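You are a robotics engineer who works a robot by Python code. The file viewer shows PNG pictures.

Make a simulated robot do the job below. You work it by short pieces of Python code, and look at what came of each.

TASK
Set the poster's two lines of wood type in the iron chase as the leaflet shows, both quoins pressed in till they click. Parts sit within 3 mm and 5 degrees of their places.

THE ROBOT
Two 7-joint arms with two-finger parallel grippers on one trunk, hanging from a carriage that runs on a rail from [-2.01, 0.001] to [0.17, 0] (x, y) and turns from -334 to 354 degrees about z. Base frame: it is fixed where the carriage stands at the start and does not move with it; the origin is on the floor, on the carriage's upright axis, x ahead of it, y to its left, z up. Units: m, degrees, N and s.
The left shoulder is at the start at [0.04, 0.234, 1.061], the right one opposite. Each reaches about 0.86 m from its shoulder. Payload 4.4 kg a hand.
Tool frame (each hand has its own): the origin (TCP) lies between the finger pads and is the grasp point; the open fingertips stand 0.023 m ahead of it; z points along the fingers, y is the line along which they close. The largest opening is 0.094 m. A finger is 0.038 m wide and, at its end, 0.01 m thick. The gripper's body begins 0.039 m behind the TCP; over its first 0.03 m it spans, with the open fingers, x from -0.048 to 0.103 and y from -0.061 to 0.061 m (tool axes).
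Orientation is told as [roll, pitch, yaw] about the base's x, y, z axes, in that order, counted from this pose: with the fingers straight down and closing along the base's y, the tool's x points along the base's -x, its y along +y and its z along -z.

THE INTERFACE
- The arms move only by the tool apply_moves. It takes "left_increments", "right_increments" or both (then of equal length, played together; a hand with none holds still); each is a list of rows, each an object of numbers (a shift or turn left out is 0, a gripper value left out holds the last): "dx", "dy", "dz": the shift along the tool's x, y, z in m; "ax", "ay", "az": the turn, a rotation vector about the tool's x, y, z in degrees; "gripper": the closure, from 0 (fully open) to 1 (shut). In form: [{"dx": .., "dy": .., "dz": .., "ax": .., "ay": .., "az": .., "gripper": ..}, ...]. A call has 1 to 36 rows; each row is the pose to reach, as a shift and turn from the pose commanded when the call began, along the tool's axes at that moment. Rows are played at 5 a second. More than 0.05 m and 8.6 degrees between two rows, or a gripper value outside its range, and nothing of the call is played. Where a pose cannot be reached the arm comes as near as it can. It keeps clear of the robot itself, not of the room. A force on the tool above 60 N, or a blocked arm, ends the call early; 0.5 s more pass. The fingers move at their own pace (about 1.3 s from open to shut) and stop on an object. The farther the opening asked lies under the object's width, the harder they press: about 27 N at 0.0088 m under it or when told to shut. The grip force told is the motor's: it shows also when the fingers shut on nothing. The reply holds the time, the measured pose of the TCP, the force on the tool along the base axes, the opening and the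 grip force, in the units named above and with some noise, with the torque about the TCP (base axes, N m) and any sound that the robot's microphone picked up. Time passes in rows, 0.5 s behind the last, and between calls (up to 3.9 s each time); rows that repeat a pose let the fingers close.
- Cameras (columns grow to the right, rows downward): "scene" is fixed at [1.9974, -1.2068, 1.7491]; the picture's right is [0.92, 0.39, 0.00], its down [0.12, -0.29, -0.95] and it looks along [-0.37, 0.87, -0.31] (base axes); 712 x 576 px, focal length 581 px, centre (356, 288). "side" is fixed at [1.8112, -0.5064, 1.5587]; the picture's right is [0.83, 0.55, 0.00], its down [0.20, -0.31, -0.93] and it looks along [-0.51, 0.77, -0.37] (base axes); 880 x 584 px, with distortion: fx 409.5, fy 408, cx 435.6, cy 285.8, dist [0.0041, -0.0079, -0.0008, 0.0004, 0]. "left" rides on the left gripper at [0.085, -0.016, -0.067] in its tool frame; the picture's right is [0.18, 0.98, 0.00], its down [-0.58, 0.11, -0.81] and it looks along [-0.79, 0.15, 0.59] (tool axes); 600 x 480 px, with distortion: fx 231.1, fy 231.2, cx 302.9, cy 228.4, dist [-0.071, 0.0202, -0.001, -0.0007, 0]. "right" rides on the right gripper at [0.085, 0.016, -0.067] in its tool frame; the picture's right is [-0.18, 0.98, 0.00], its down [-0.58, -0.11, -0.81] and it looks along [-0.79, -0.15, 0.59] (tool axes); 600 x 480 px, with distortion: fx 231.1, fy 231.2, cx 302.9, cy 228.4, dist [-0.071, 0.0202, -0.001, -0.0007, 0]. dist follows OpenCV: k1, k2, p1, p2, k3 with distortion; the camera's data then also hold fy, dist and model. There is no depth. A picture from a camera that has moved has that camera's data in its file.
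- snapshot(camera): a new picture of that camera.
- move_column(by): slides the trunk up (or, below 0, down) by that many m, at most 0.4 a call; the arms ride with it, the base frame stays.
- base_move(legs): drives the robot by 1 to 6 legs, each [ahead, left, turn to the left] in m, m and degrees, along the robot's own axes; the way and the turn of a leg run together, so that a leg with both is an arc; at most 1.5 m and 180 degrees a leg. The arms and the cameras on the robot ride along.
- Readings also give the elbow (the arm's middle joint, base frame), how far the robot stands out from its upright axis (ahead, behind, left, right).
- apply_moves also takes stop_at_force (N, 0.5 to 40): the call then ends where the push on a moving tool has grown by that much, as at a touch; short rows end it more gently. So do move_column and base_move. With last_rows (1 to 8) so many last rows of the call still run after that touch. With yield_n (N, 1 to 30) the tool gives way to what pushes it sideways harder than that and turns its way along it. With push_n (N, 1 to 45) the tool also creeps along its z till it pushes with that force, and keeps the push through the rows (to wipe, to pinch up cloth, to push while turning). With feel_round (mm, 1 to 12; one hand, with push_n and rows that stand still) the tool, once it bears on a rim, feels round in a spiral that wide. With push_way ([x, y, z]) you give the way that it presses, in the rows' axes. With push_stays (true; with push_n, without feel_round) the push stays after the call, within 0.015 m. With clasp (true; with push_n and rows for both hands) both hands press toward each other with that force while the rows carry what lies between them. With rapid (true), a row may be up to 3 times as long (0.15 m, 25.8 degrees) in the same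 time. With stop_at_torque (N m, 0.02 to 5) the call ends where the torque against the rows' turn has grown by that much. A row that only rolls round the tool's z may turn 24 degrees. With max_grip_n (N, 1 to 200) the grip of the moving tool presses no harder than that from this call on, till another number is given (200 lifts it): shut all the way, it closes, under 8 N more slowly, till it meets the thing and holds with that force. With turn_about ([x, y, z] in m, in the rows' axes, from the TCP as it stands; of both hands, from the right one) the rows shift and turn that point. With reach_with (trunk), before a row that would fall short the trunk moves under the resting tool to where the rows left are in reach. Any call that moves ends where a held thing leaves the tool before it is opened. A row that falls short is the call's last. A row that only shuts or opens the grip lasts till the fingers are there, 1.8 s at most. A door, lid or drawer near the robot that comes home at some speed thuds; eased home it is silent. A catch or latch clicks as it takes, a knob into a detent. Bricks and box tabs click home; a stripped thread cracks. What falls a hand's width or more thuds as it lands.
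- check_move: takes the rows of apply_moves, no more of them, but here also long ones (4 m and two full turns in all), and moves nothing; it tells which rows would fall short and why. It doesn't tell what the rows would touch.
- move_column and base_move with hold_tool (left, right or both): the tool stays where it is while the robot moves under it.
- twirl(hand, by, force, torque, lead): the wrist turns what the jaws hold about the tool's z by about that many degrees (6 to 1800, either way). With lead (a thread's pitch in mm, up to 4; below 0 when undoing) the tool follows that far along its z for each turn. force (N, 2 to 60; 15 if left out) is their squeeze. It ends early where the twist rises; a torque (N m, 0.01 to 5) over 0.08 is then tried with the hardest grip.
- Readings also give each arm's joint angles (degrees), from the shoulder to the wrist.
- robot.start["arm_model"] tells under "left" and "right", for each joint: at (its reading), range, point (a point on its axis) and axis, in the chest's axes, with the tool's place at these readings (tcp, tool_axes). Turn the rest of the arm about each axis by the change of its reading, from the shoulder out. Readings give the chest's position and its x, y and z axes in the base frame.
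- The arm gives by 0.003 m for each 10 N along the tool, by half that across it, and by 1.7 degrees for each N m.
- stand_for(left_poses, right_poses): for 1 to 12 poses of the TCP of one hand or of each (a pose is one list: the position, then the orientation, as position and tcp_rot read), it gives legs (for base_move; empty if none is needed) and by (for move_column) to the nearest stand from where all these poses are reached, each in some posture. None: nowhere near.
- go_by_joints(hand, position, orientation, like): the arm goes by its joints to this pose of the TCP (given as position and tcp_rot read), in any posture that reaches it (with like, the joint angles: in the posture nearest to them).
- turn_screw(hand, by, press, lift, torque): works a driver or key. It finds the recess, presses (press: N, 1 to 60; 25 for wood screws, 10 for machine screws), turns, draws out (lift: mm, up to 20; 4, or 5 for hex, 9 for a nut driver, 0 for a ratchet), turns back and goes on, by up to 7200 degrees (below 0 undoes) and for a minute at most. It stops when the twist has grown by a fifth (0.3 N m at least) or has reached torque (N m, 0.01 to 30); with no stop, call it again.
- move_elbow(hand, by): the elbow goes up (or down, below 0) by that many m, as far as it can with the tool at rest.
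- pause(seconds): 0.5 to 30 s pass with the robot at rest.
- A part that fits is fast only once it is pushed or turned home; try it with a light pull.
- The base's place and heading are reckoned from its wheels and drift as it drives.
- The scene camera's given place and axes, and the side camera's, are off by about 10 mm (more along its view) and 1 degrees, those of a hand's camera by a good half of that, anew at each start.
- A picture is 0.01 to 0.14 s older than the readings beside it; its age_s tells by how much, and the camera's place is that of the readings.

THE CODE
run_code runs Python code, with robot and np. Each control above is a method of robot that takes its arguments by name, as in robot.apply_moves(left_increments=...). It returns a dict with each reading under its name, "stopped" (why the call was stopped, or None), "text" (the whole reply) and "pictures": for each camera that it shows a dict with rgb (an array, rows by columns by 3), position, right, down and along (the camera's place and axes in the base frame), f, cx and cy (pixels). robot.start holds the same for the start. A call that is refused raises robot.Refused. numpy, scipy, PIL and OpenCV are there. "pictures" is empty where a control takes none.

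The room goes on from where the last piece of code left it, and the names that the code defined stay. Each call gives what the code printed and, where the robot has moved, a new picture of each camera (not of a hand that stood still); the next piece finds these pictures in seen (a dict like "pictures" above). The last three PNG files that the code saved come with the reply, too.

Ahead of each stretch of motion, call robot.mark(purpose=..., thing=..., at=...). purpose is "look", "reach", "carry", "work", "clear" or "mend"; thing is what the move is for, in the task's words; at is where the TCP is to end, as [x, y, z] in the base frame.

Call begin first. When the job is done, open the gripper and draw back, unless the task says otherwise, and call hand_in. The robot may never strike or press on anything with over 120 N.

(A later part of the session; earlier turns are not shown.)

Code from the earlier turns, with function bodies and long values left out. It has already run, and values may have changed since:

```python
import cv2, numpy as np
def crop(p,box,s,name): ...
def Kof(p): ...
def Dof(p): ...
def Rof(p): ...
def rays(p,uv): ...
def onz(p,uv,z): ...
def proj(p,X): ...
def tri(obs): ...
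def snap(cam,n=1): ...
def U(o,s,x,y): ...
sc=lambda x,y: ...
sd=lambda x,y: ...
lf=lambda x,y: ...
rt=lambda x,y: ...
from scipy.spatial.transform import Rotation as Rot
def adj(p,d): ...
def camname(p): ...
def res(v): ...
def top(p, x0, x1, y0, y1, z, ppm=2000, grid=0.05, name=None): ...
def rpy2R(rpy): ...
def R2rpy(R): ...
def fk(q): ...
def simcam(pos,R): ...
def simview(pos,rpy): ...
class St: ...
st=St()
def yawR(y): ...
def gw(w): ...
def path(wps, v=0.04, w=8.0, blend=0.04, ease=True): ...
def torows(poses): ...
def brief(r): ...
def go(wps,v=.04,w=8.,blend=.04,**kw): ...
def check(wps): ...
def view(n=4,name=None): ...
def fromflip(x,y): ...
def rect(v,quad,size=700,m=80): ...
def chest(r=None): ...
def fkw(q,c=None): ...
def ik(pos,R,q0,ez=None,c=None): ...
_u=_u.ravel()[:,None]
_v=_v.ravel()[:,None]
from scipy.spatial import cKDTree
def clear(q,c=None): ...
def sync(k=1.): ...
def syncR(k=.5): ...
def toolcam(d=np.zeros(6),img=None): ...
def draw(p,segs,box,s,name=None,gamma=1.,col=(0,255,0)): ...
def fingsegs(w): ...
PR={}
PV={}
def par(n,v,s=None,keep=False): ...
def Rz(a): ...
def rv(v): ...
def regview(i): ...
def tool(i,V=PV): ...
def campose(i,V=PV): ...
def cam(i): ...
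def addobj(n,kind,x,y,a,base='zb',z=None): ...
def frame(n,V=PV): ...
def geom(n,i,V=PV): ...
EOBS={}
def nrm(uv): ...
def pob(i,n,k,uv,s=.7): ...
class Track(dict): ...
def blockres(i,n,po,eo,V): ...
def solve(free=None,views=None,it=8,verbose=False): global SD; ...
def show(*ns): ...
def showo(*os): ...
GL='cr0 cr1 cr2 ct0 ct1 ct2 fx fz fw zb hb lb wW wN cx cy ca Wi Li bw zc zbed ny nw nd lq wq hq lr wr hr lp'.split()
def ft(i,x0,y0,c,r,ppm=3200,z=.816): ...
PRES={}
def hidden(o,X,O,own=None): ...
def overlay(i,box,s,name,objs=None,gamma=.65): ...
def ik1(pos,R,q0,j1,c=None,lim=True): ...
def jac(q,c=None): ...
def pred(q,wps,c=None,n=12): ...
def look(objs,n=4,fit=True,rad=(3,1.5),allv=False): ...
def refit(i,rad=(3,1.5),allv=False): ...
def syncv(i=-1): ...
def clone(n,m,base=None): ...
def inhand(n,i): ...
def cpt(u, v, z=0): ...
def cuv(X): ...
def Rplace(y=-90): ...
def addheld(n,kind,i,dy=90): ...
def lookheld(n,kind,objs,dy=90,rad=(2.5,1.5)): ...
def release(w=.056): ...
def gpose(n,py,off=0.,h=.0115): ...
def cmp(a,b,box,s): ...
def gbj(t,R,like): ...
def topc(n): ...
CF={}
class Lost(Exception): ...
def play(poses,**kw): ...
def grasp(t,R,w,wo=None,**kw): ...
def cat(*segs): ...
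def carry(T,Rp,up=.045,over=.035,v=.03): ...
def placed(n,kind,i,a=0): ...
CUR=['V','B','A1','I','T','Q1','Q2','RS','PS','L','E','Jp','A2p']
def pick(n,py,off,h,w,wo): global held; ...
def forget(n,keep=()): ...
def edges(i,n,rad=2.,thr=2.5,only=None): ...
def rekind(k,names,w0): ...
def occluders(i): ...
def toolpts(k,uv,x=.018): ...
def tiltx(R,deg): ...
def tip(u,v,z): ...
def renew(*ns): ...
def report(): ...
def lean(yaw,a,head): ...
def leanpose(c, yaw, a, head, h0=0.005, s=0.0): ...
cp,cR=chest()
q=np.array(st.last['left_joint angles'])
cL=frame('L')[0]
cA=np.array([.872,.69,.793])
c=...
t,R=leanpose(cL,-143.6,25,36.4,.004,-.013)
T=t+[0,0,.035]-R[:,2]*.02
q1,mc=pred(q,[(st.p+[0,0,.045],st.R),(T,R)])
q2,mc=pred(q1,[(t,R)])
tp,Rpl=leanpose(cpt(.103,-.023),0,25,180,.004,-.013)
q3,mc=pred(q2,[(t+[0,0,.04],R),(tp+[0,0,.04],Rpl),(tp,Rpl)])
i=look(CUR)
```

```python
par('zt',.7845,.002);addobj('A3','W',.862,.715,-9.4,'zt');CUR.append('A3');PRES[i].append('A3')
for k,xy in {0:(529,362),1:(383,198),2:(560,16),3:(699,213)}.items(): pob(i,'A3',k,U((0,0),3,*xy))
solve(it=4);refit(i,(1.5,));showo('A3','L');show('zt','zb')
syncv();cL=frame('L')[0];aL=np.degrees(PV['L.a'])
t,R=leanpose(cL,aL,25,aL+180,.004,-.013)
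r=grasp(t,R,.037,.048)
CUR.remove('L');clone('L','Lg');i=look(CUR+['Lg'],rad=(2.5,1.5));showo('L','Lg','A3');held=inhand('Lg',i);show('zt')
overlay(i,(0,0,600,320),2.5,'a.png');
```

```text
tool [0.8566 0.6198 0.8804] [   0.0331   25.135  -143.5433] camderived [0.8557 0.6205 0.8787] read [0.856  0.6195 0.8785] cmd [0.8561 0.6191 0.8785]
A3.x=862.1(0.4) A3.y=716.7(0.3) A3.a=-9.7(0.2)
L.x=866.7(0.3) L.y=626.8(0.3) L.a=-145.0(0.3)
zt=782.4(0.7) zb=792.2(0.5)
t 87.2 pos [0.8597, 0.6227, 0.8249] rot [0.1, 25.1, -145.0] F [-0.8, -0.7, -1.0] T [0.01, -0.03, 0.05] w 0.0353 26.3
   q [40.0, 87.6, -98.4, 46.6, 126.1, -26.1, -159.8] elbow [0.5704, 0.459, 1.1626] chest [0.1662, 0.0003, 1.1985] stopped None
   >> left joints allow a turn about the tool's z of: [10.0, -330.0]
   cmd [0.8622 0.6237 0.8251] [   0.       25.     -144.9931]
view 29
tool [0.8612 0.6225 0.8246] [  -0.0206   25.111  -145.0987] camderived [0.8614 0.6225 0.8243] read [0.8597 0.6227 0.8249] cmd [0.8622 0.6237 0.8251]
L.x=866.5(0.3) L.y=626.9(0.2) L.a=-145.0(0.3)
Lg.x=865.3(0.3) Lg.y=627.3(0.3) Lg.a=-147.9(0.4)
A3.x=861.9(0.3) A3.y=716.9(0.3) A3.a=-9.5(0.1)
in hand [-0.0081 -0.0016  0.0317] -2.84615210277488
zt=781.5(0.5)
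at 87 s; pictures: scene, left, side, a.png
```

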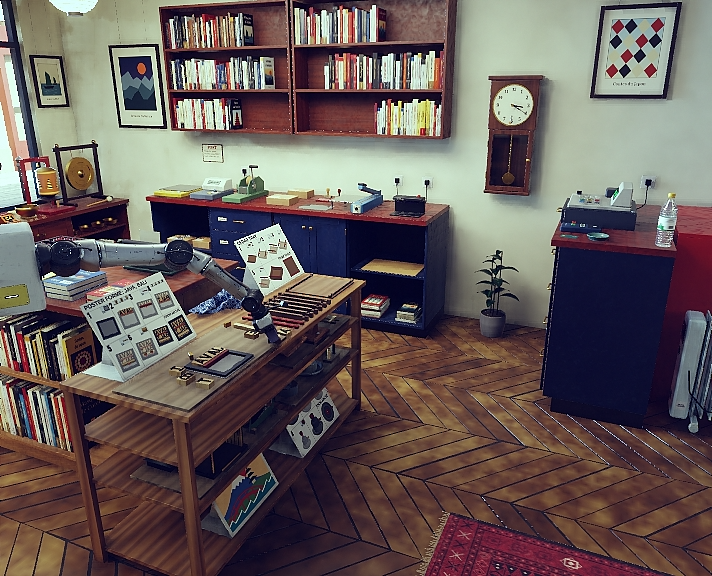

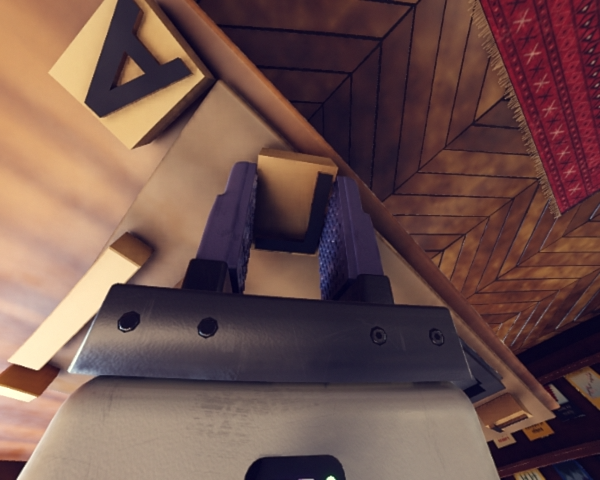

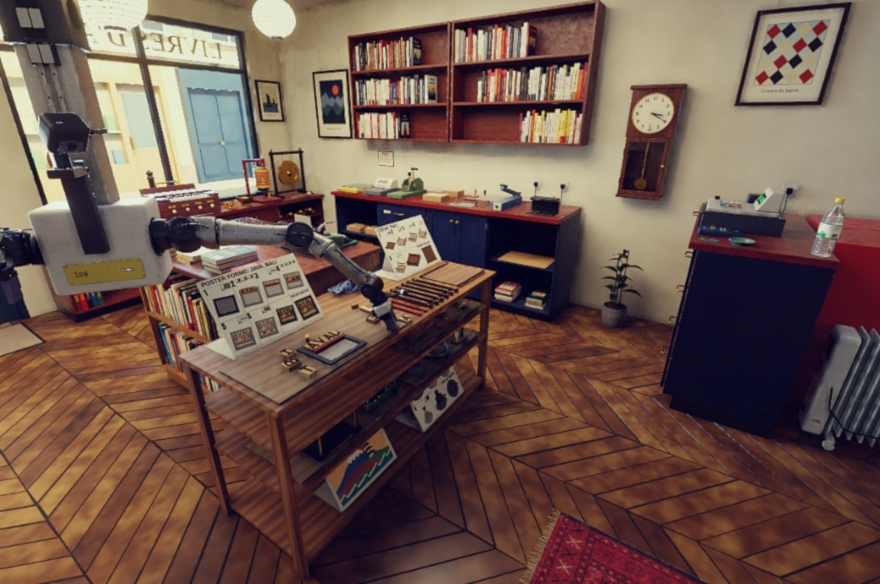

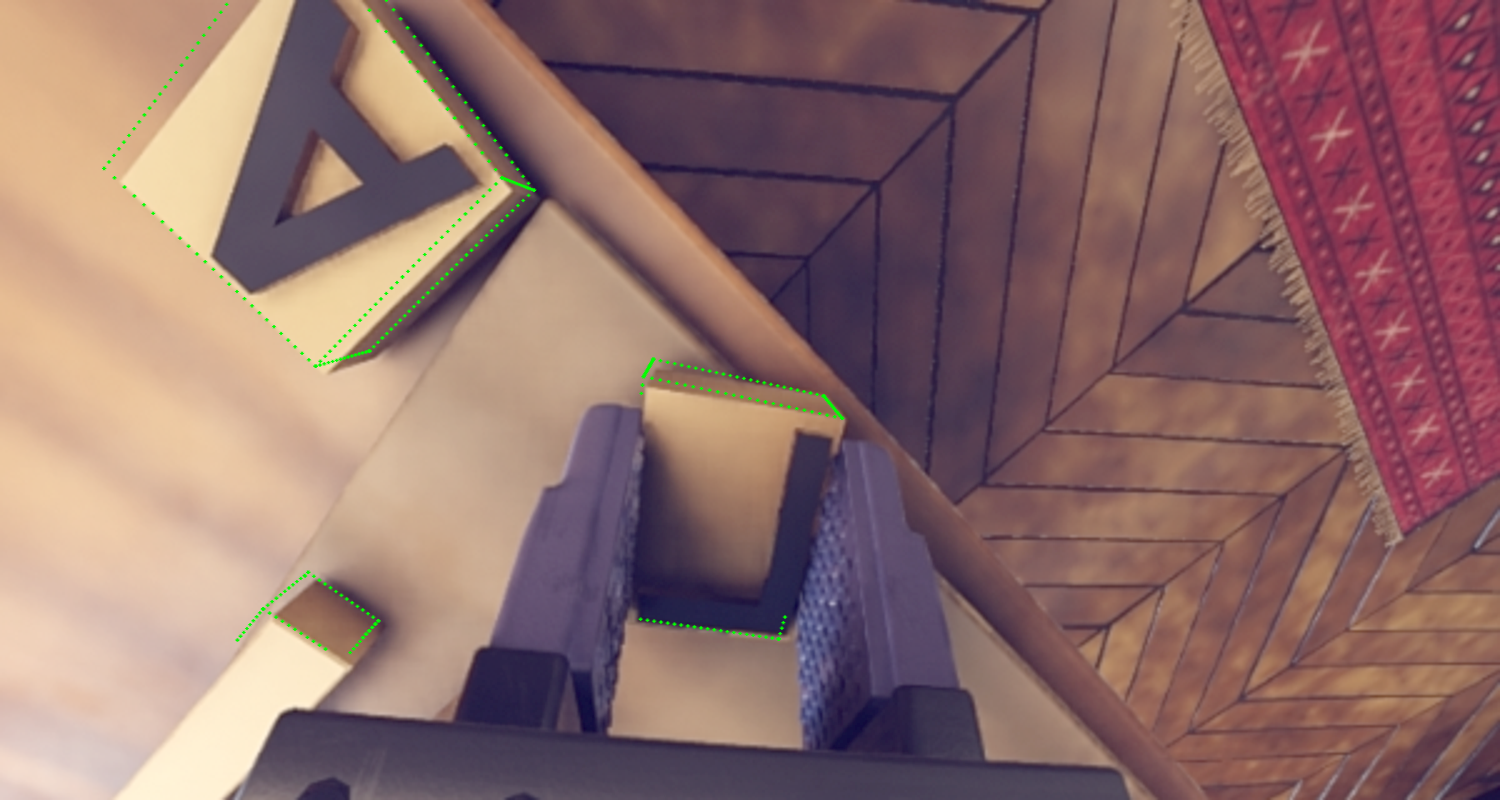

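```python
def loosen(k,s=.002,a=.15):
    for j in range(3): PR['v%dt%d'%(k,j)]=(0,s);PR['v%dr%d'%(k,j)]=(0,np.radians(a))
loosen(28);loosen(29)
for k in list(EOBS):
    if k[0]==29: del EOBS[k]
for k,xy in {0:(329,372),1:(121,182),3:(512,183)}.items(): pob(i,'A3',k,U((0,0),2.5,*xy))
for k,xy in {0:(645,386),1:(846,419)}.items(): pob(i,'Lg',k,U((0,0),2.5,*xy))
G=proj(cam(i),geom('PS',i)[:4])*2.5;print(G)
for xy in [(272,613),(352,664)]: pob(i,'PS',int(np.argmin(np.linalg.norm(G-xy,axis=1))),U((0,0),2.5,*xy))
solve(it=6);refit(i,(2,1.5));refit(28,(1.5,));showo('L','Lg','A3','PS');held=inhand('Lg',i);show('zt','zb','wL');show(*GL[:9])
overlay(i,(0,0,600,320),2.5,'a.png');overlay(28,(0,0,600,320),2.5,'b.png');
```

```text
[[342.1691 659.1971]
 [ 92.264  918.951 ]
 [ 13.5579 895.5284]
 [261.9655 607.6263]]
tool [0.8629 0.6246 0.8262] [  -0.0047   25.1597 -144.994 ] camderived [0.8614 0.6225 0.8243] read [0.8597 0.6227 0.8249] cmd [0.8622 0.6237 0.8251]
tool [0.858  0.6202 0.882 ] [   0.3224   24.9403 -143.3001] camderived [0.8557 0.6205 0.8787] read [0.856  0.6195 0.8785] cmd [0.8561 0.6191 0.8785]
L.x=867.7(0.4) L.y=626.7(0.3) L.a=-144.9(0.3)
Lg.x=867.1(0.4) Lg.y=627.1(0.3) Lg.a=-145.0(0.3)
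A3.x=863.0(0.4) A3.y=716.9(0.3) A3.a=-9.5(0.1)
PS.x=710.3(0.3) PS.y=681.2(0.2) PS.a=85.7(0.1)
in hand [-0.01    0.0003  0.0327] -0.04253219575147682
zt=782.8(0.6) zb=792.4(0.6) wL=37.0(0.2)
cr0=0.3(0.0) cr1=0.2(0.0) cr2=-0.0(0.0) ct0=1.7(0.1) ct1=6.3(0.1) ct2=5.0(0.5) fx=18.2(0.2) fz=23.0(0.5) fw=1.1(0.2)
at 87 s; pictures: a.png, b.png
```

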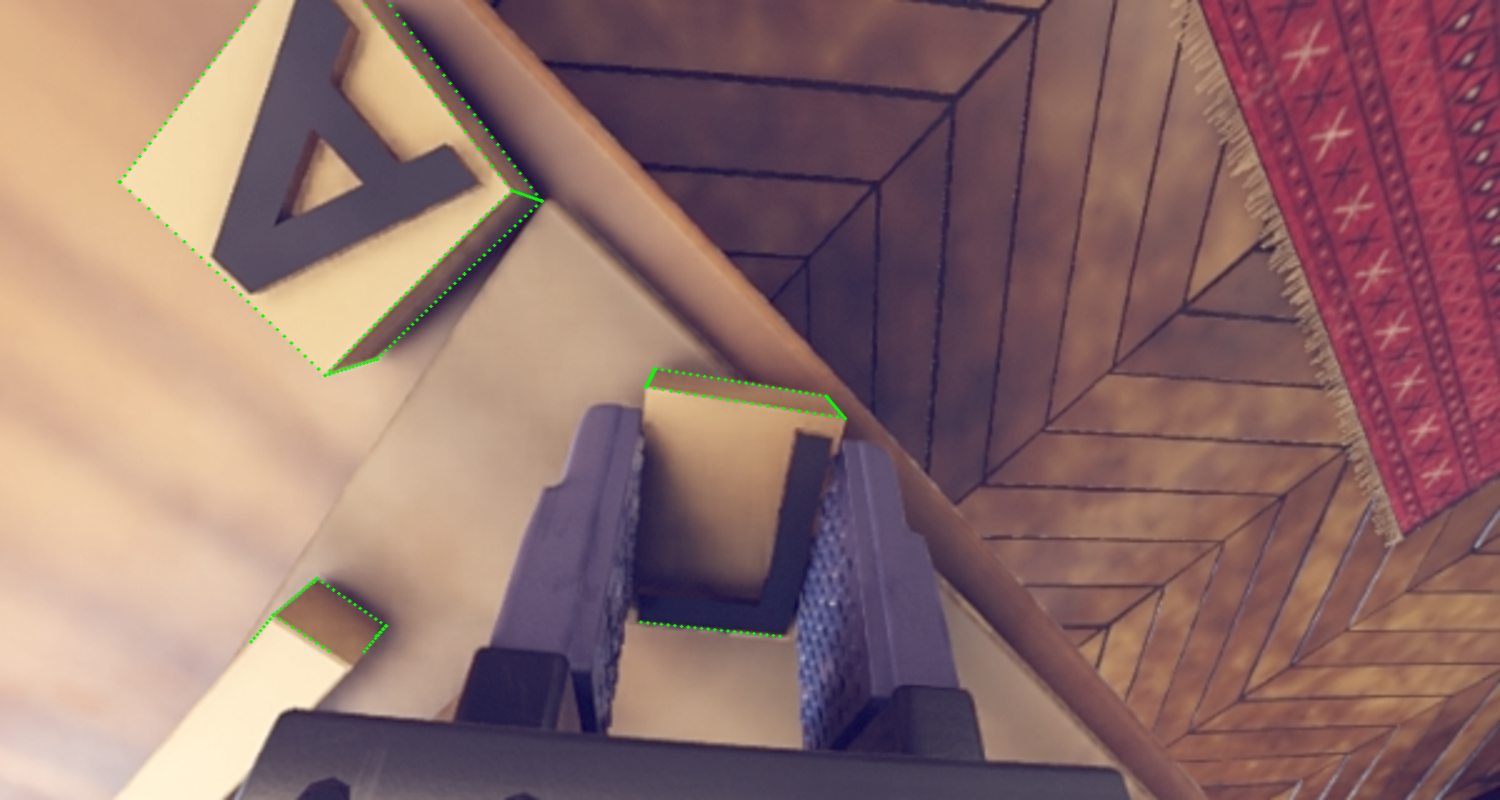

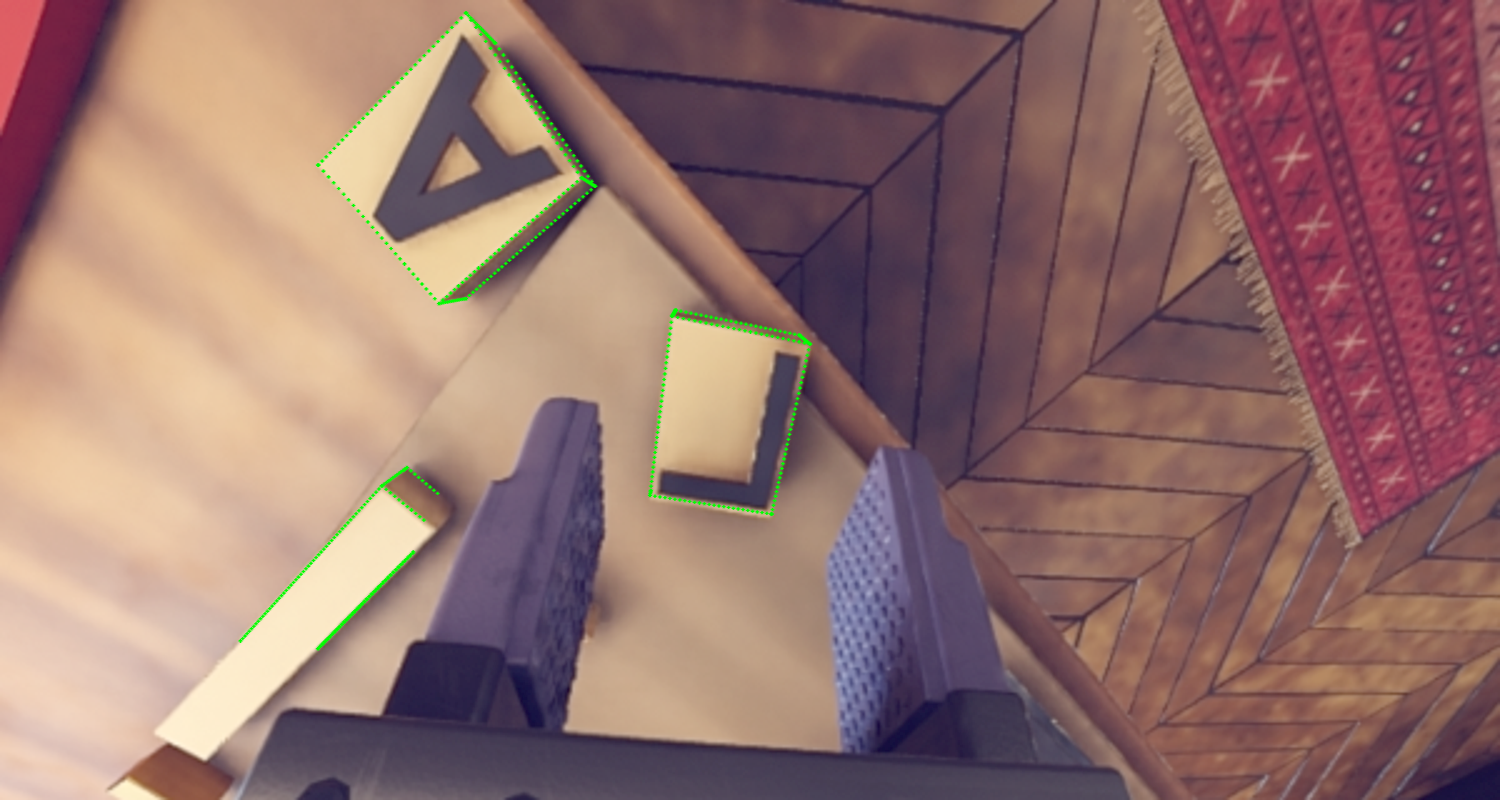

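```python
_regview=regview
def regview(k): _regview(k);loosen(k,.001,.12)
def heldrot(n,k):
    t,R=tool(k);M=R.T@frame(n)[1];return M
Hm=heldrot('Lg',i);print(Hm)
def addheld(n,kind,k,dy=None):
    t,R=tool(k);c=t+R@held;Rb=R@Hm;a=np.arctan2(Rb[1,0],Rb[0,0]);v=Rot.from_matrix(Rb@Rz(-a)).as_rotvec()
    addobj(n,kind,c[0],c[1],np.degrees(a),'free',c[2]);PV[n+'.rx']=v[0];PV[n+'.ry']=v[1]
syncv();Rp=lean(np.degrees(PV['ca']),25.1,180+np.degrees(PV['ca']));vL=-PV['Wi']/2+.0008+.030+.0183
robot.mark(purpose='carry',thing=st.thing,at=(cpt(.088,vL,.001)-Rp@held).tolist())
r=carry(cpt(.094,vL,.016)-Rp@held,Rp,up=.05,over=.035)
i=lookheld('h','L',CUR,rad=(4,2.5,1.5));showo('h');print(vL)
overlay(i,(0,0,600,320),3,'a.png');
```

```text
[[-0.9051 -0.0007  0.4252]
 [-0.0008  1.     -0.0001]
 [-0.4252 -0.0004 -0.9051]]
t 92.4 pos [0.805, 0.3539, 0.8437] rot [-0.3, 25.3, -0.1] F [-0.2, -0.4, 0.1] T [-0.01, 0.02, -0.03] w 0.0353 27.0
   q [48.4, 81.6, -78.7, 69.8, 104.6, -83.8, 18.3] elbow [0.5991, 0.4305, 1.1487] chest [0.1664, -0.0008, 1.2027] stopped None
   >> left joints allow a turn about the tool's z of: [190.0, -150.0]
   cmd [0.8083 0.3566 0.845 ] [ 0.     25.1    -0.0956]
view 30
tool [0.8065 0.3549 0.843 ] [-0.5056 25.3211 -0.1991] err [-1.7514 -1.7407 -1.9338] held uvz [ 92.0921 -25.5759  13.9203]
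h.x=801.6(0.0) h.y=354.6(0.0) h.a=-0.0(0.0) h.z=809.2(0.0) h.rx=-0.5(0.0) h.ry=0.2(0.0)
-0.023555452706660675
at 92 s; pictures: scene, left, side, a.png
```

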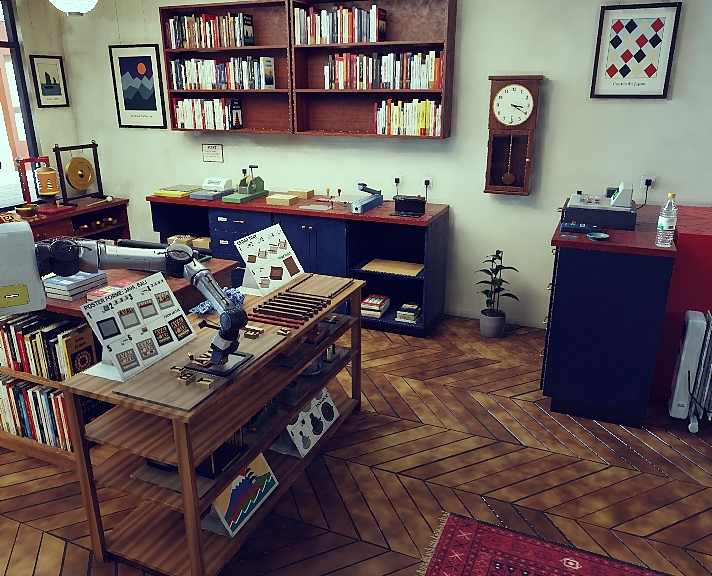

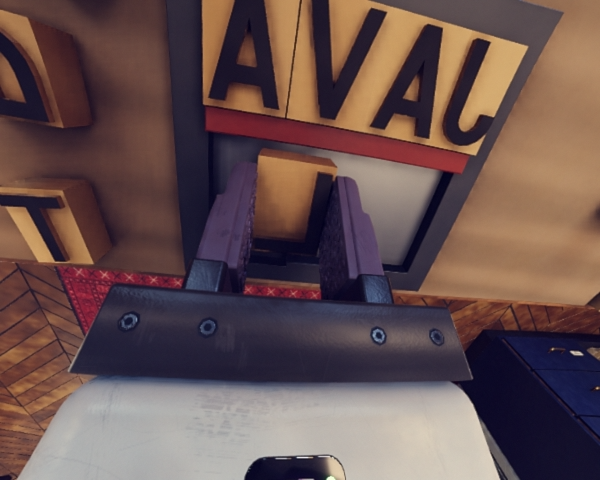

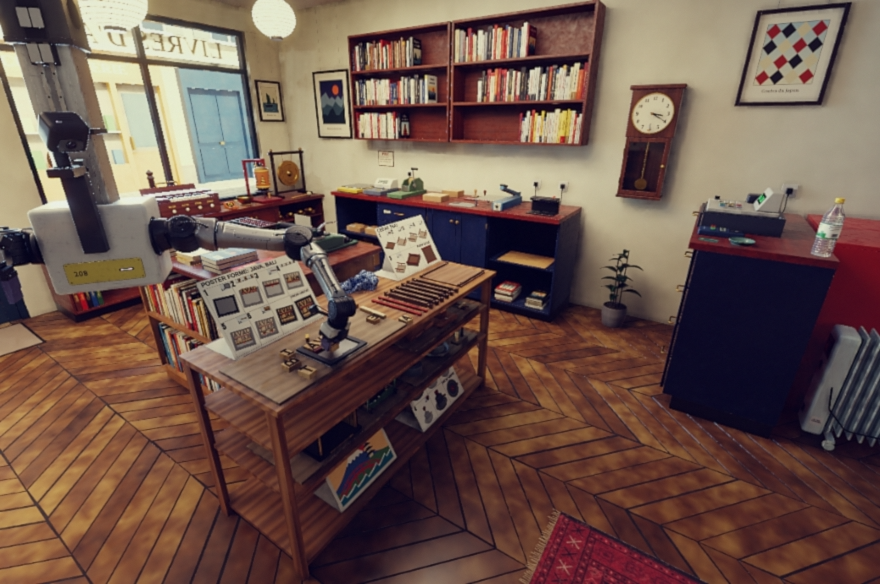

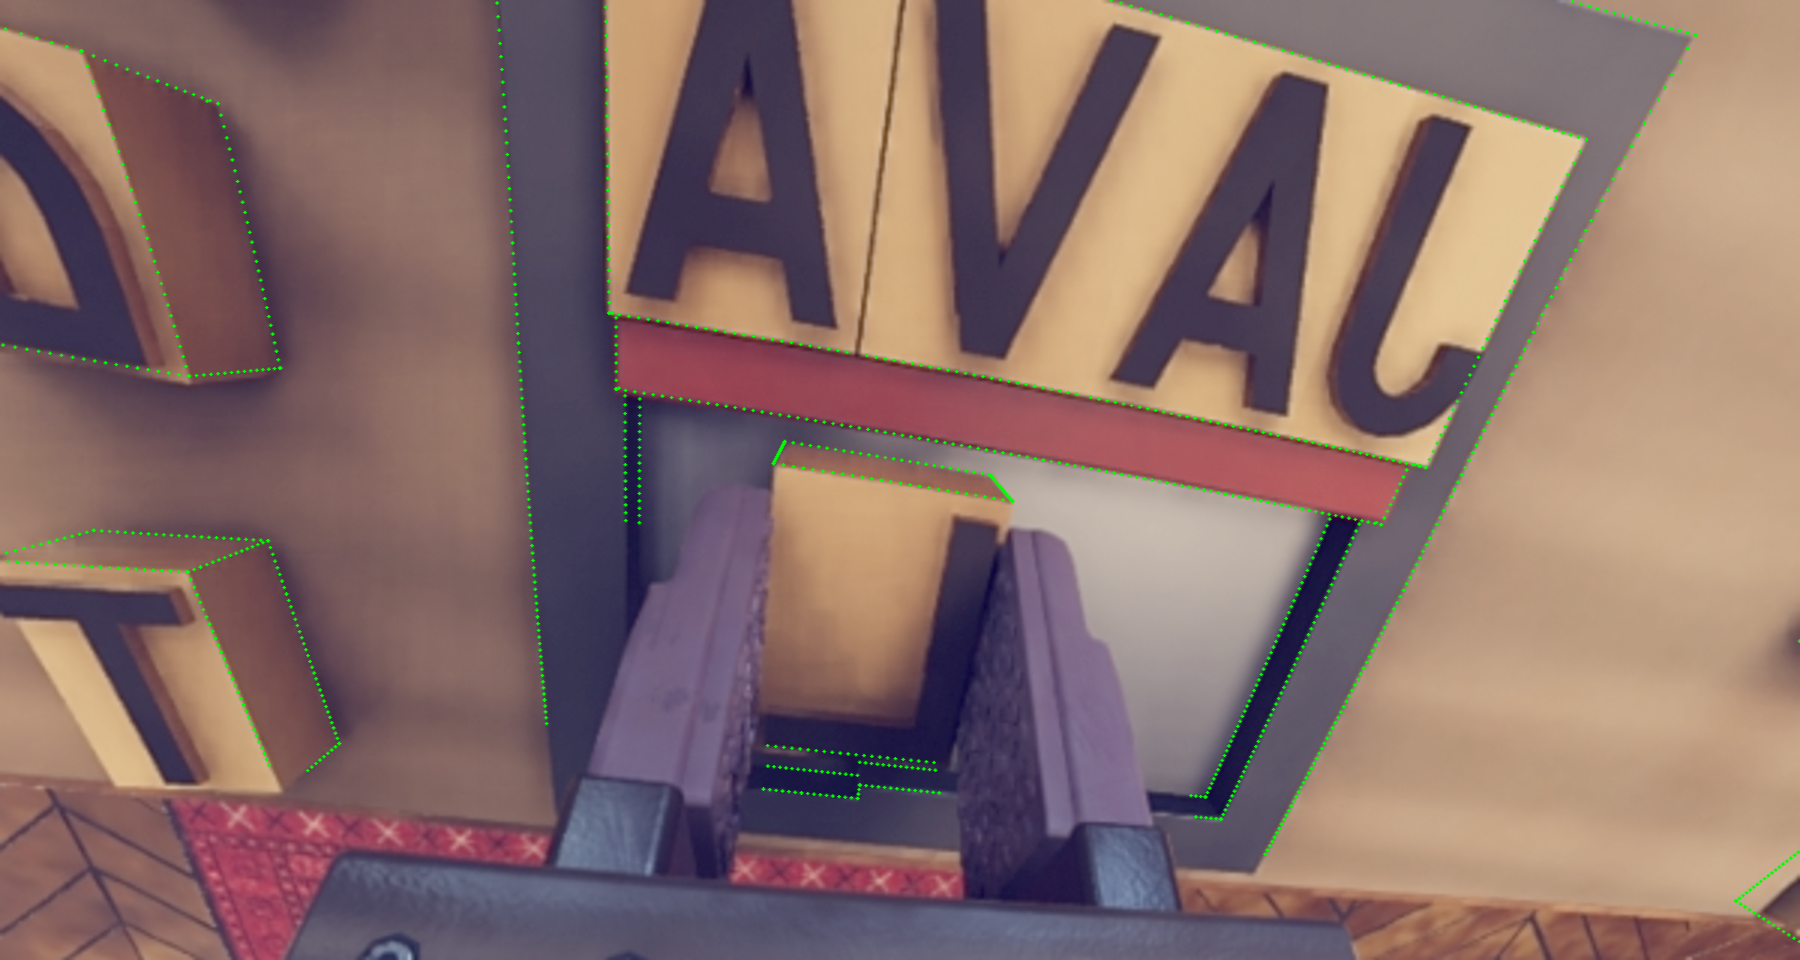

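```python
syncv()
r=go([(cpt(.091,vL+.001,.004)-Rp@held,Rp,None),(cpt(.088,vL+.001,.0006)-Rp@held,None,None)],v=.0035,blend=.002,stop_at_force=3)
i=lookheld('h','L',CUR)
overlay(i,(100,40,500,300),3,'a.png');
cp,cR=chest();cA=frame('A3')[0];aA=np.degrees(PV['A3.a'])
LEAF=np.array([[.403,.144,1.043],[.388,.564,1.043],[.535,.564,.784],[.551,.144,.784]])
LT=cKDTree((LEAF[0]*(1-_u)+LEAF[1]*_u)*(1-_v)+(LEAF[3]*(1-_u)+LEAF[2]*_u)*_v)
for zt in (1.18,1.165,1.15):
  c=(np.array([cp[0],cp[1],zt]),cR)
  for a in (45,48,52):
    t,R=leanpose(cA,aA-90,a,aA+90,.007,-.007)
    for j1 in (20,45):
        qq,e=ik1(t,R,[j1,80,-100,30,100,-35,-100],j1,c);pp=fkw(qq,c)[2];print(zt,a,t,np.round(qq),round(e,1),round(np.linalg.norm(pp[5]-pp[1]),4),clear(qq,c)[0].round(3))
```

```text
t 94.0 pos [0.802, 0.3576, 0.8307] rot [0.4, 25.1, 0.1] F [-0.3, 0.2, 0.3] T [0.0, 0.03, -0.01] w 0.0353 26.9
   q [47.0, 81.0, -79.2, 69.2, 104.4, -81.9, 18.1] elbow [0.5991, 0.4271, 1.1482] chest [0.1664, -0.0009, 1.2027] stopped None
   >> left joints allow a turn about the tool's z of: [190.0, -150.0]
   cmd [0.8023 0.3576 0.8297] [ 0.     25.1    -0.0956]
view 31
tool [0.8031 0.3584 0.8295] [ 0.254  25.025   0.0334] err [ 0.7957  0.7717 -0.2805] held uvz [ 88.8006 -21.6396   0.292 ]
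1.18 45 [0.8612 0.7071 0.8197] [  23.   66.   -8.   10.   25.  -46. -109.] 4.0 0.7028 0.095
1.18 45 [0.8612 0.7071 0.8197] [  44.   68. -151.   10.  148.  -36. -109.] 4.0 0.7028 0.095
1.18 48 [0.8609 0.7056 0.8195] [  23.   65.    0.   11.   13.  -45. -107.] 1.4 0.7028 0.093
1.18 48 [0.8609 0.7056 0.8195] [  45.   66. -162.   10.  153.  -35. -105.] 1.4 0.7028 0.094
1.18 52 [0.8606 0.7036 0.8192] [ 20.  69. -41.  18.  43. -46. -92.] 0.0 0.7012 0.092
1.18 52 [0.8606 0.7036 0.8192] [  45.   71. -126.   18.  100.  -36.  -87.] 0.0 0.7012 0.1
1.165 45 [0.8612 0.7071 0.8197] [  20.   67.   -6.   14.   25.  -49. -109.] 0.0 0.7024 0.082
1.165 45 [0.8612 0.7071 0.8197] [  45.   72. -122.   14.  114.  -39. -104.] 0.0 0.7024 0.088
1.165 48 [0.8609 0.7056 0.8195] [ 20.  74. -49.  22.  56. -47. -95.] 0.0 0.6992 0.085
1.165 48 [0.8609 0.7056 0.8195] [  45.   75. -111.   22.   93.  -39.  -92.] 0.0 0.6992 0.093
1.165 52 [0.8606 0.7036 0.8192] [ 20.  75. -56.  27.  54. -47. -86.] 0.0 0.6958 0.087
1.165 52 [0.8606 0.7036 0.8192] [  45.   76. -109.   27.   80.  -40.  -82.] 0.0 0.6958 0.095
1.15 45 [0.8612 0.7071 0.8197] [ 20.  77. -51.  24.  64. -48. -98.] 0.0 0.6976 0.077
1.15 45 [0.8612 0.7071 0.8197] [  45.   78. -104.   24.   90.  -41.  -96.] 0.0 0.6976 0.083
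1.15 48 [0.8609 0.7056 0.8195] [ 20.  78. -57.  28.  62. -47. -91.] 0.0 0.6943 0.079
1.15 48 [0.8609 0.7056 0.8195] [  45.   79. -103.   28.   81.  -42.  -89.] 0.0 0.6943 0.085
1.15 52 [0.8606 0.7036 0.8192] [ 20.  79. -60.  32.  57. -48. -83.] 0.0 0.6906 0.08
1.15 52 [0.8606 0.7036 0.8192] [  45.   80. -103.   32.   72.  -43.  -80.] 0.0 0.6906 0.085
at 94 s; pictures: scene, left, side, a.png
```

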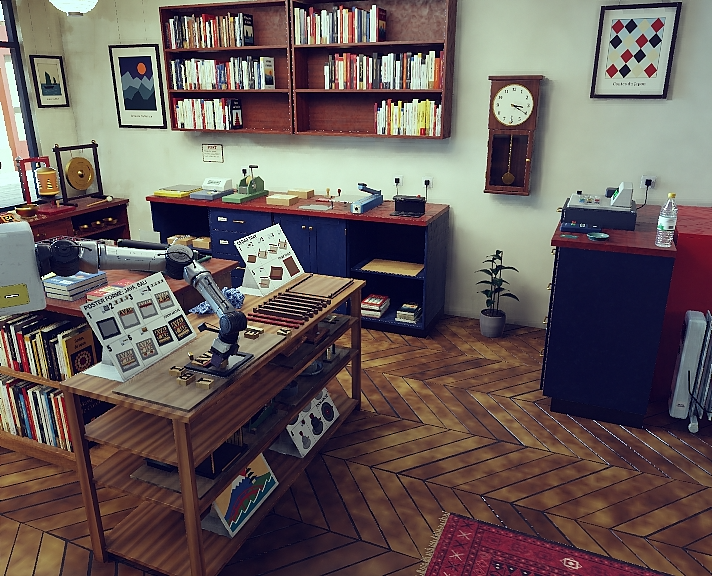

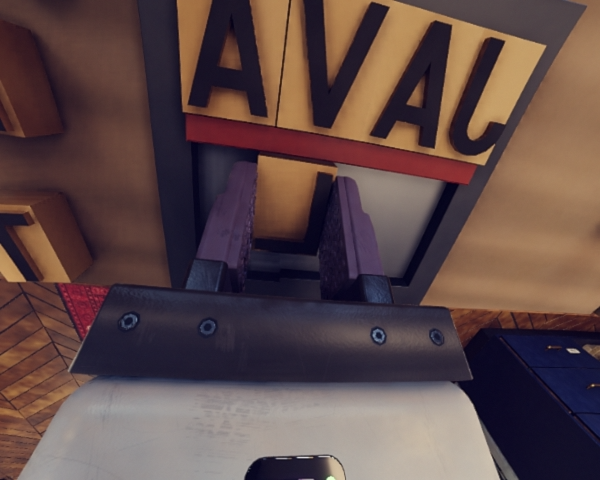

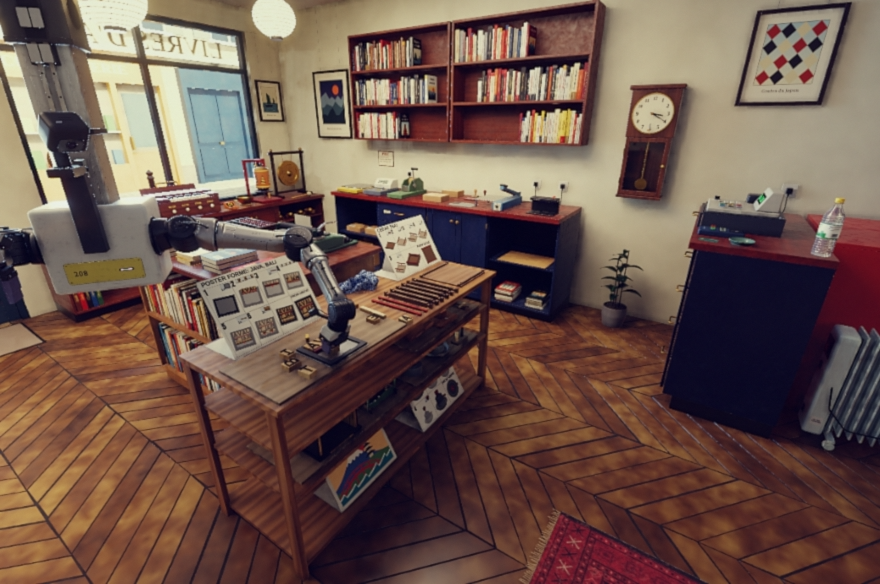

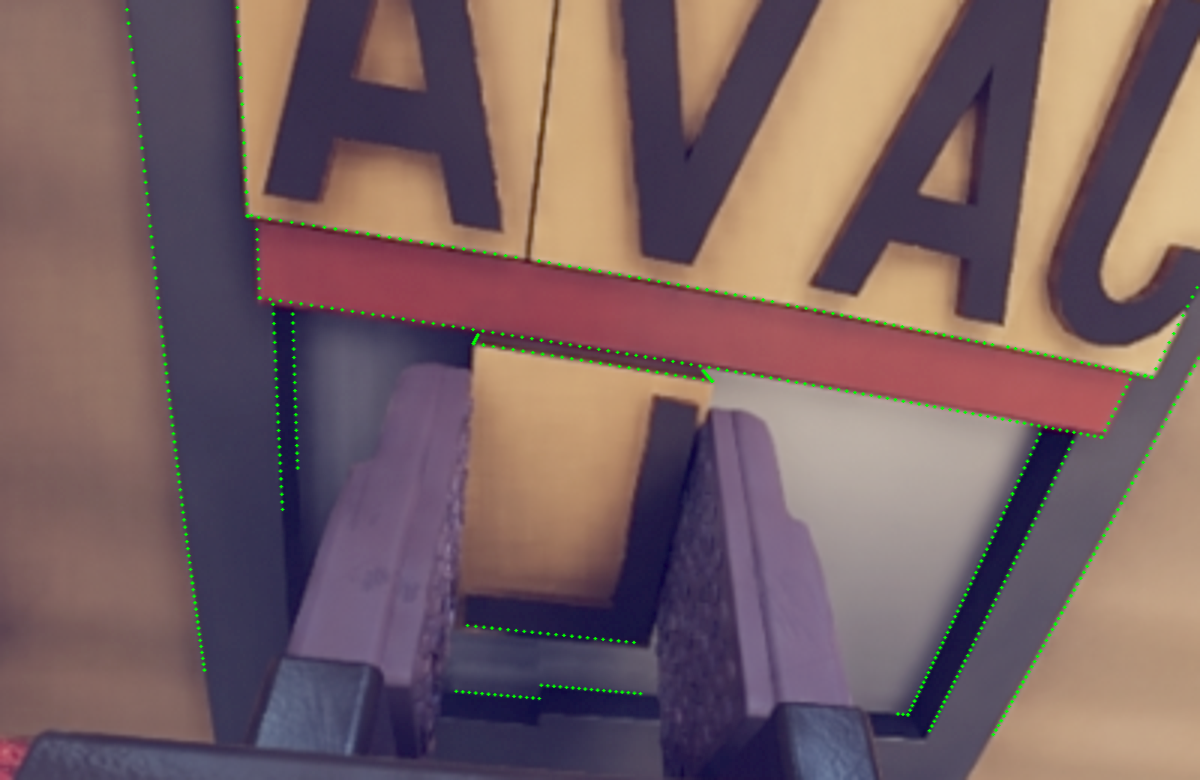

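```python
s1=snap('side',6);s2=snap('scene',6)
q=np.array(st.last['left_joint angles']);pp=fkw(q)[2]
def armsegs(pp,cpos,rs=(.05,)):
    S=[(pp[1],pp[3]),(pp[3],pp[5]),(LEAF[0],LEAF[1]),(pp[0],pp[1])]
    n=np.cross(pp[3]-pp[1],pp[1]-cpos);n/=np.linalg.norm(n)
    for r_ in rs:
        for s in(-1,1): S.append((pp[1]+s*r_*n,pp[3]+s*r_*n))
    return S
for nm,s,box,f in (('side',s1,(120,190,340,320),'a.png'),('scene',s2,(0,205,220,335),'b.png')):
    c=dict(CF[nm]);c['rgb']=s['rgb'];draw(c,armsegs(pp,c['position']),box,7,f,.55)
c=(np.array([cp[0],cp[1],1.152]),cR);t,R=leanpose(cA,aA-90,48,aA+90,.007,-.007)
T=t-R[:,2]*.04+[0,0,.01]
q1,mc=pred(q,[(st.p+[0,0,.045],st.R),(T+[0,0,.05],R)]);print(q1,mc)
q2,mc=pred(q1,[(t,R)],c);print(q2,mc);pq=fkw(q2,c)[2];X=np.linspace(pq[1],pq[3],38);d=LT.query(X)[0];print(np.round(d,3))
tp,Rpl=leanpose(cpt(.103,.022),-90,48,90,.007,-.007)
q3,mc=pred(q2,[(tp+[0,0,.05],Rpl),(tp,Rpl)]);print(q3,mc)
```

```text
[ 42.9  89.3 -88.1  49.2  63.3 -51.5 -77.4] [0.1435 0.223  0.2645]
[ 37.5  78.7 -89.6  27.5  76.3 -43.1 -89.3] [0.0843 0.1878 0.3364]
[0.129 0.123 0.117 0.112 0.107 0.103 0.099 0.095 0.092 0.089 0.087 0.085 0.085 0.084 0.085 0.086 0.088 0.09  0.093 0.097 0.101 0.105 0.11  0.115 0.12  0.125
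 0.13  0.136 0.141 0.146 0.151 0.157 0.162 0.167 0.172 0.177 0.183 0.188]
[ 49.   79.9 -86.8  86.1  51.7 -89.6 -35.5] [0.1412 0.2192 0.275 ]
at 94 s; pictures: a.png, b.png
```

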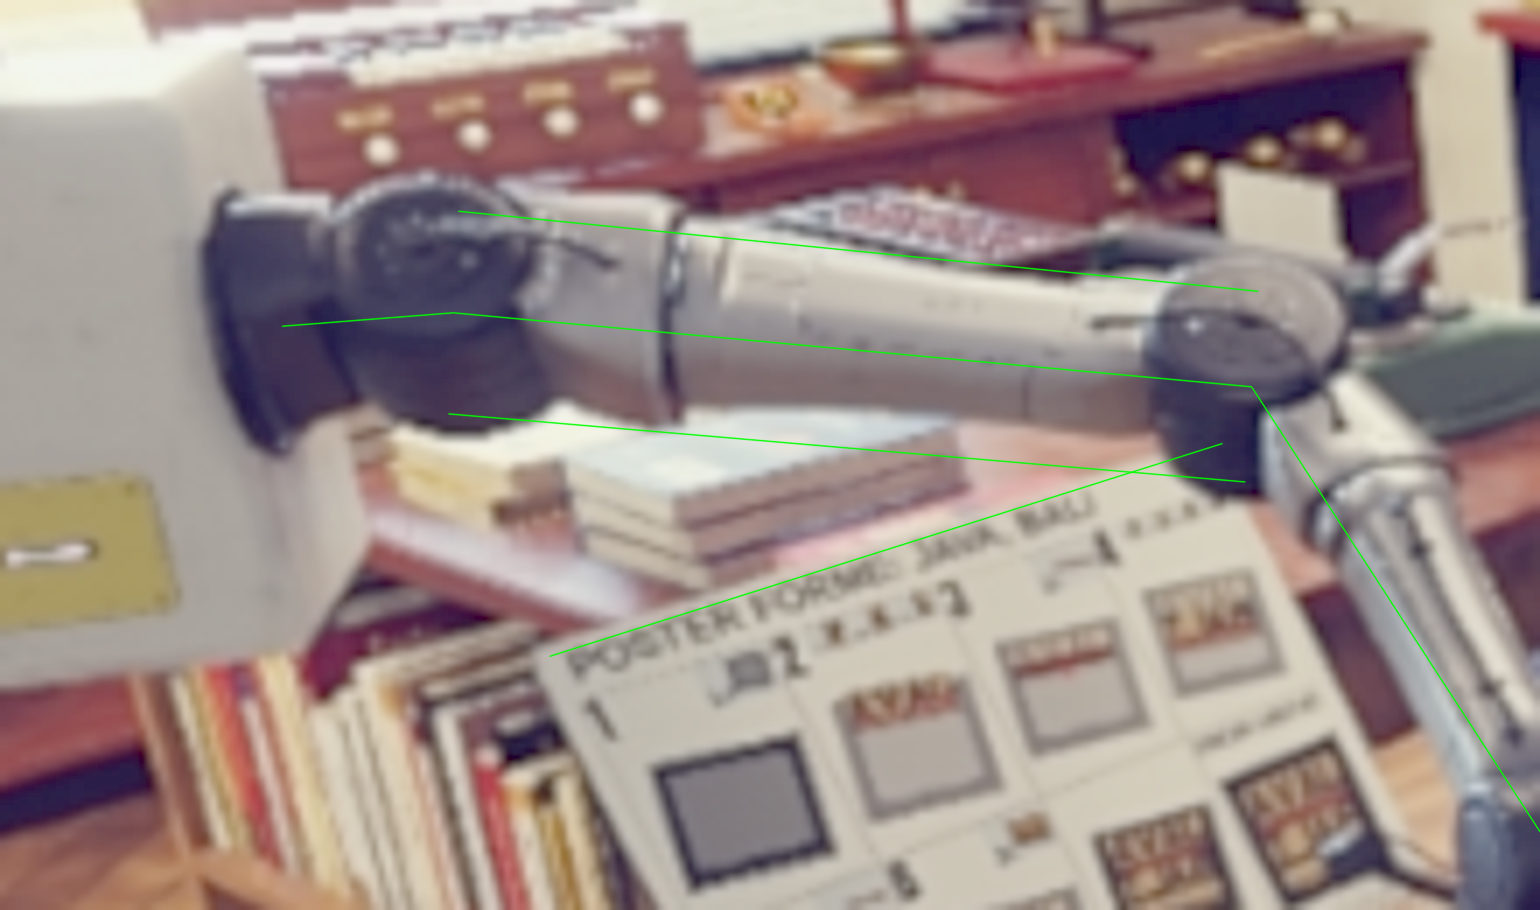

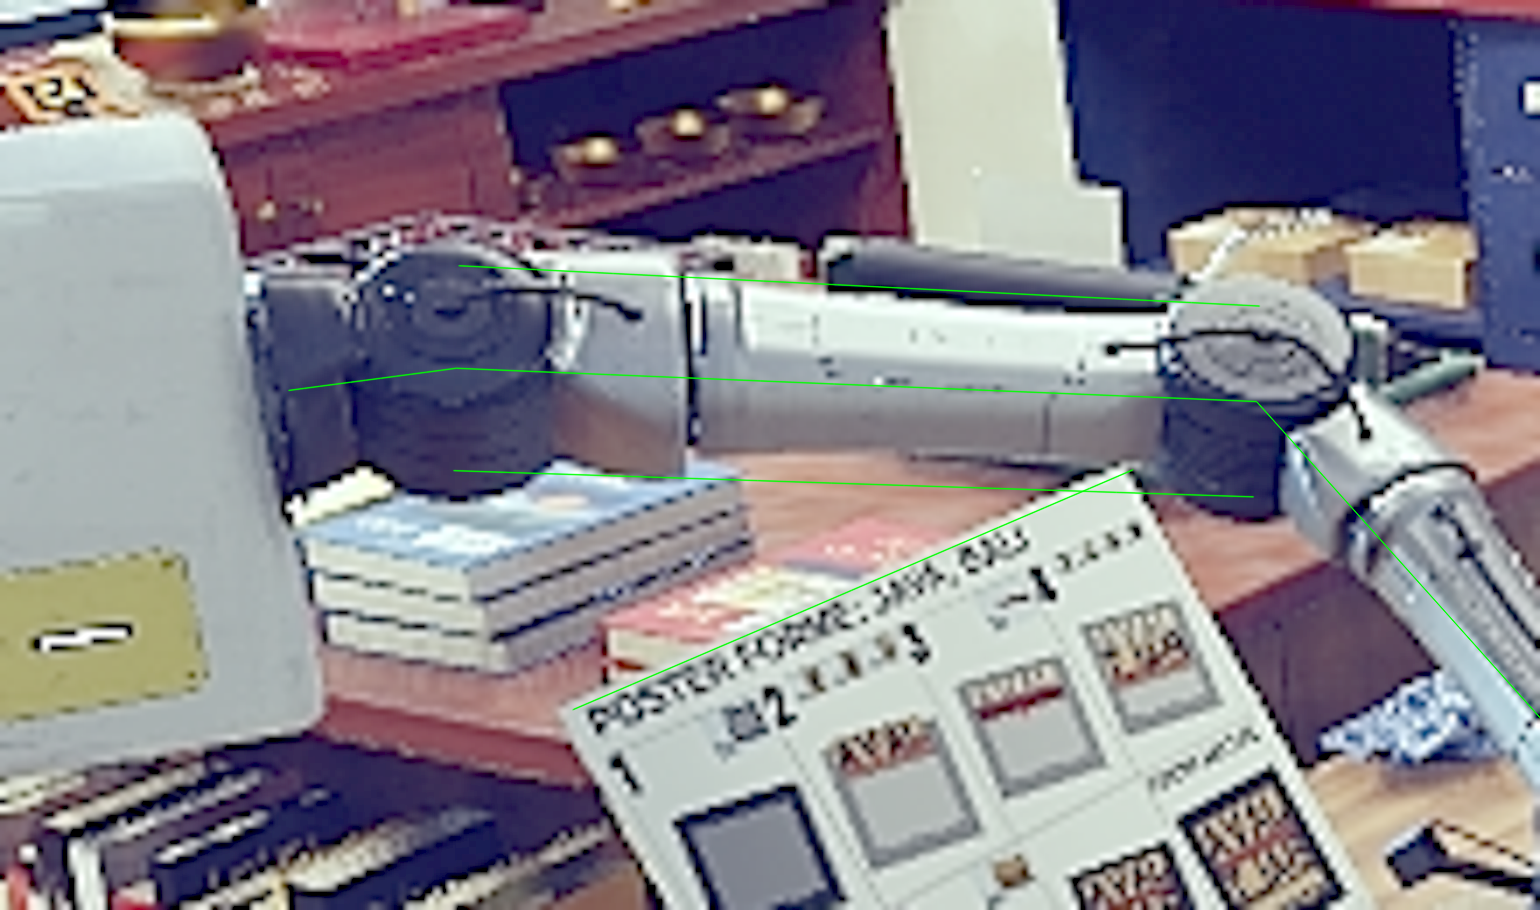

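```python
syncv();placed('Lp','L',i);CUR.append('Lp');release(.045)
st.thing='wood type A';robot.mark(purpose='reach',thing=st.thing,at=t.tolist())
r=go([(st.p+[0,0,.055],None,gw(.047)),(T+[0,0,.05],R,gw(.064))],v=.035,blend=.025)
r=robot.move_column(by=-.05);st.last=r;st.p=st.p-[0,0,.05];brief(r)
i=look(CUR,fit=False);loosen(i);refit(i,(5,3,1.5));showo('A3')
overlay(i,(0,0,600,320),3,'a.png');
```

```text
t 95.2 pos [0.802, 0.3577, 0.8307] rot [0.4, 25.1, 0.1] F [0.3, 0.4, -0.4] T [0.01, -0.02, 0.03] w 0.0454 0.0
   q [47.0, 81.0, -79.2, 69.2, 104.4, -81.9, 18.1] elbow [0.5991, 0.4271, 1.1482] chest [0.1664, -0.0008, 1.2027] stopped None
   >> left_mean force: [0.06, -0.23, -0.12]
   >> left joints allow a turn about the tool's z of: [190.0, -150.0]
   cmd [0.8031 0.3584 0.8295] [ 0.254  25.025   0.0334]
t 99.0 pos [0.8553, 0.6754, 0.9084] rot [0.1, 47.8, -99.7] F [-0.8, 0.2, -0.4] T [-0.02, 0.01, 0.03] w 0.0642 0.0
   q [38.4, 89.8, -83.3, 50.1, 62.9, -52.0, -77.2] elbow [0.5673, 0.4621, 1.1791] chest [0.1664, -0.0009, 1.2027] stopped None
   >> left joints allow a turn about the tool's z of: [90.0, -250.0]
   cmd [0.856  0.6763 0.9063] [  0.      48.     -99.5074]
t 100.2 pos [0.8559, 0.676, 0.8573] rot [0.1, 47.9, -99.5] F [0.0, 0.1, 0.1] T [0.01, -0.01, 0.0] w 0.0642 0.1
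   q [39.6, 89.7, -84.3, 50.1, 62.9, -52.1, -77.2] elbow [0.5686, 0.4629, 1.1298] chest [0.166, 0.001, 1.1522] stopped None
view 32
tool [0.8577 0.6774 0.8602] [ -0.2104  47.896  -99.7082] camderived [0.8554 0.6759 0.8574] read [0.8559 0.676  0.8573] cmd [0.856  0.6763 0.8563]
A3.x=862.6(0.4) A3.y=716.9(0.3) A3.a=-9.5(0.1)
at 100 s; pictures: scene, right, left, side, a.png
```

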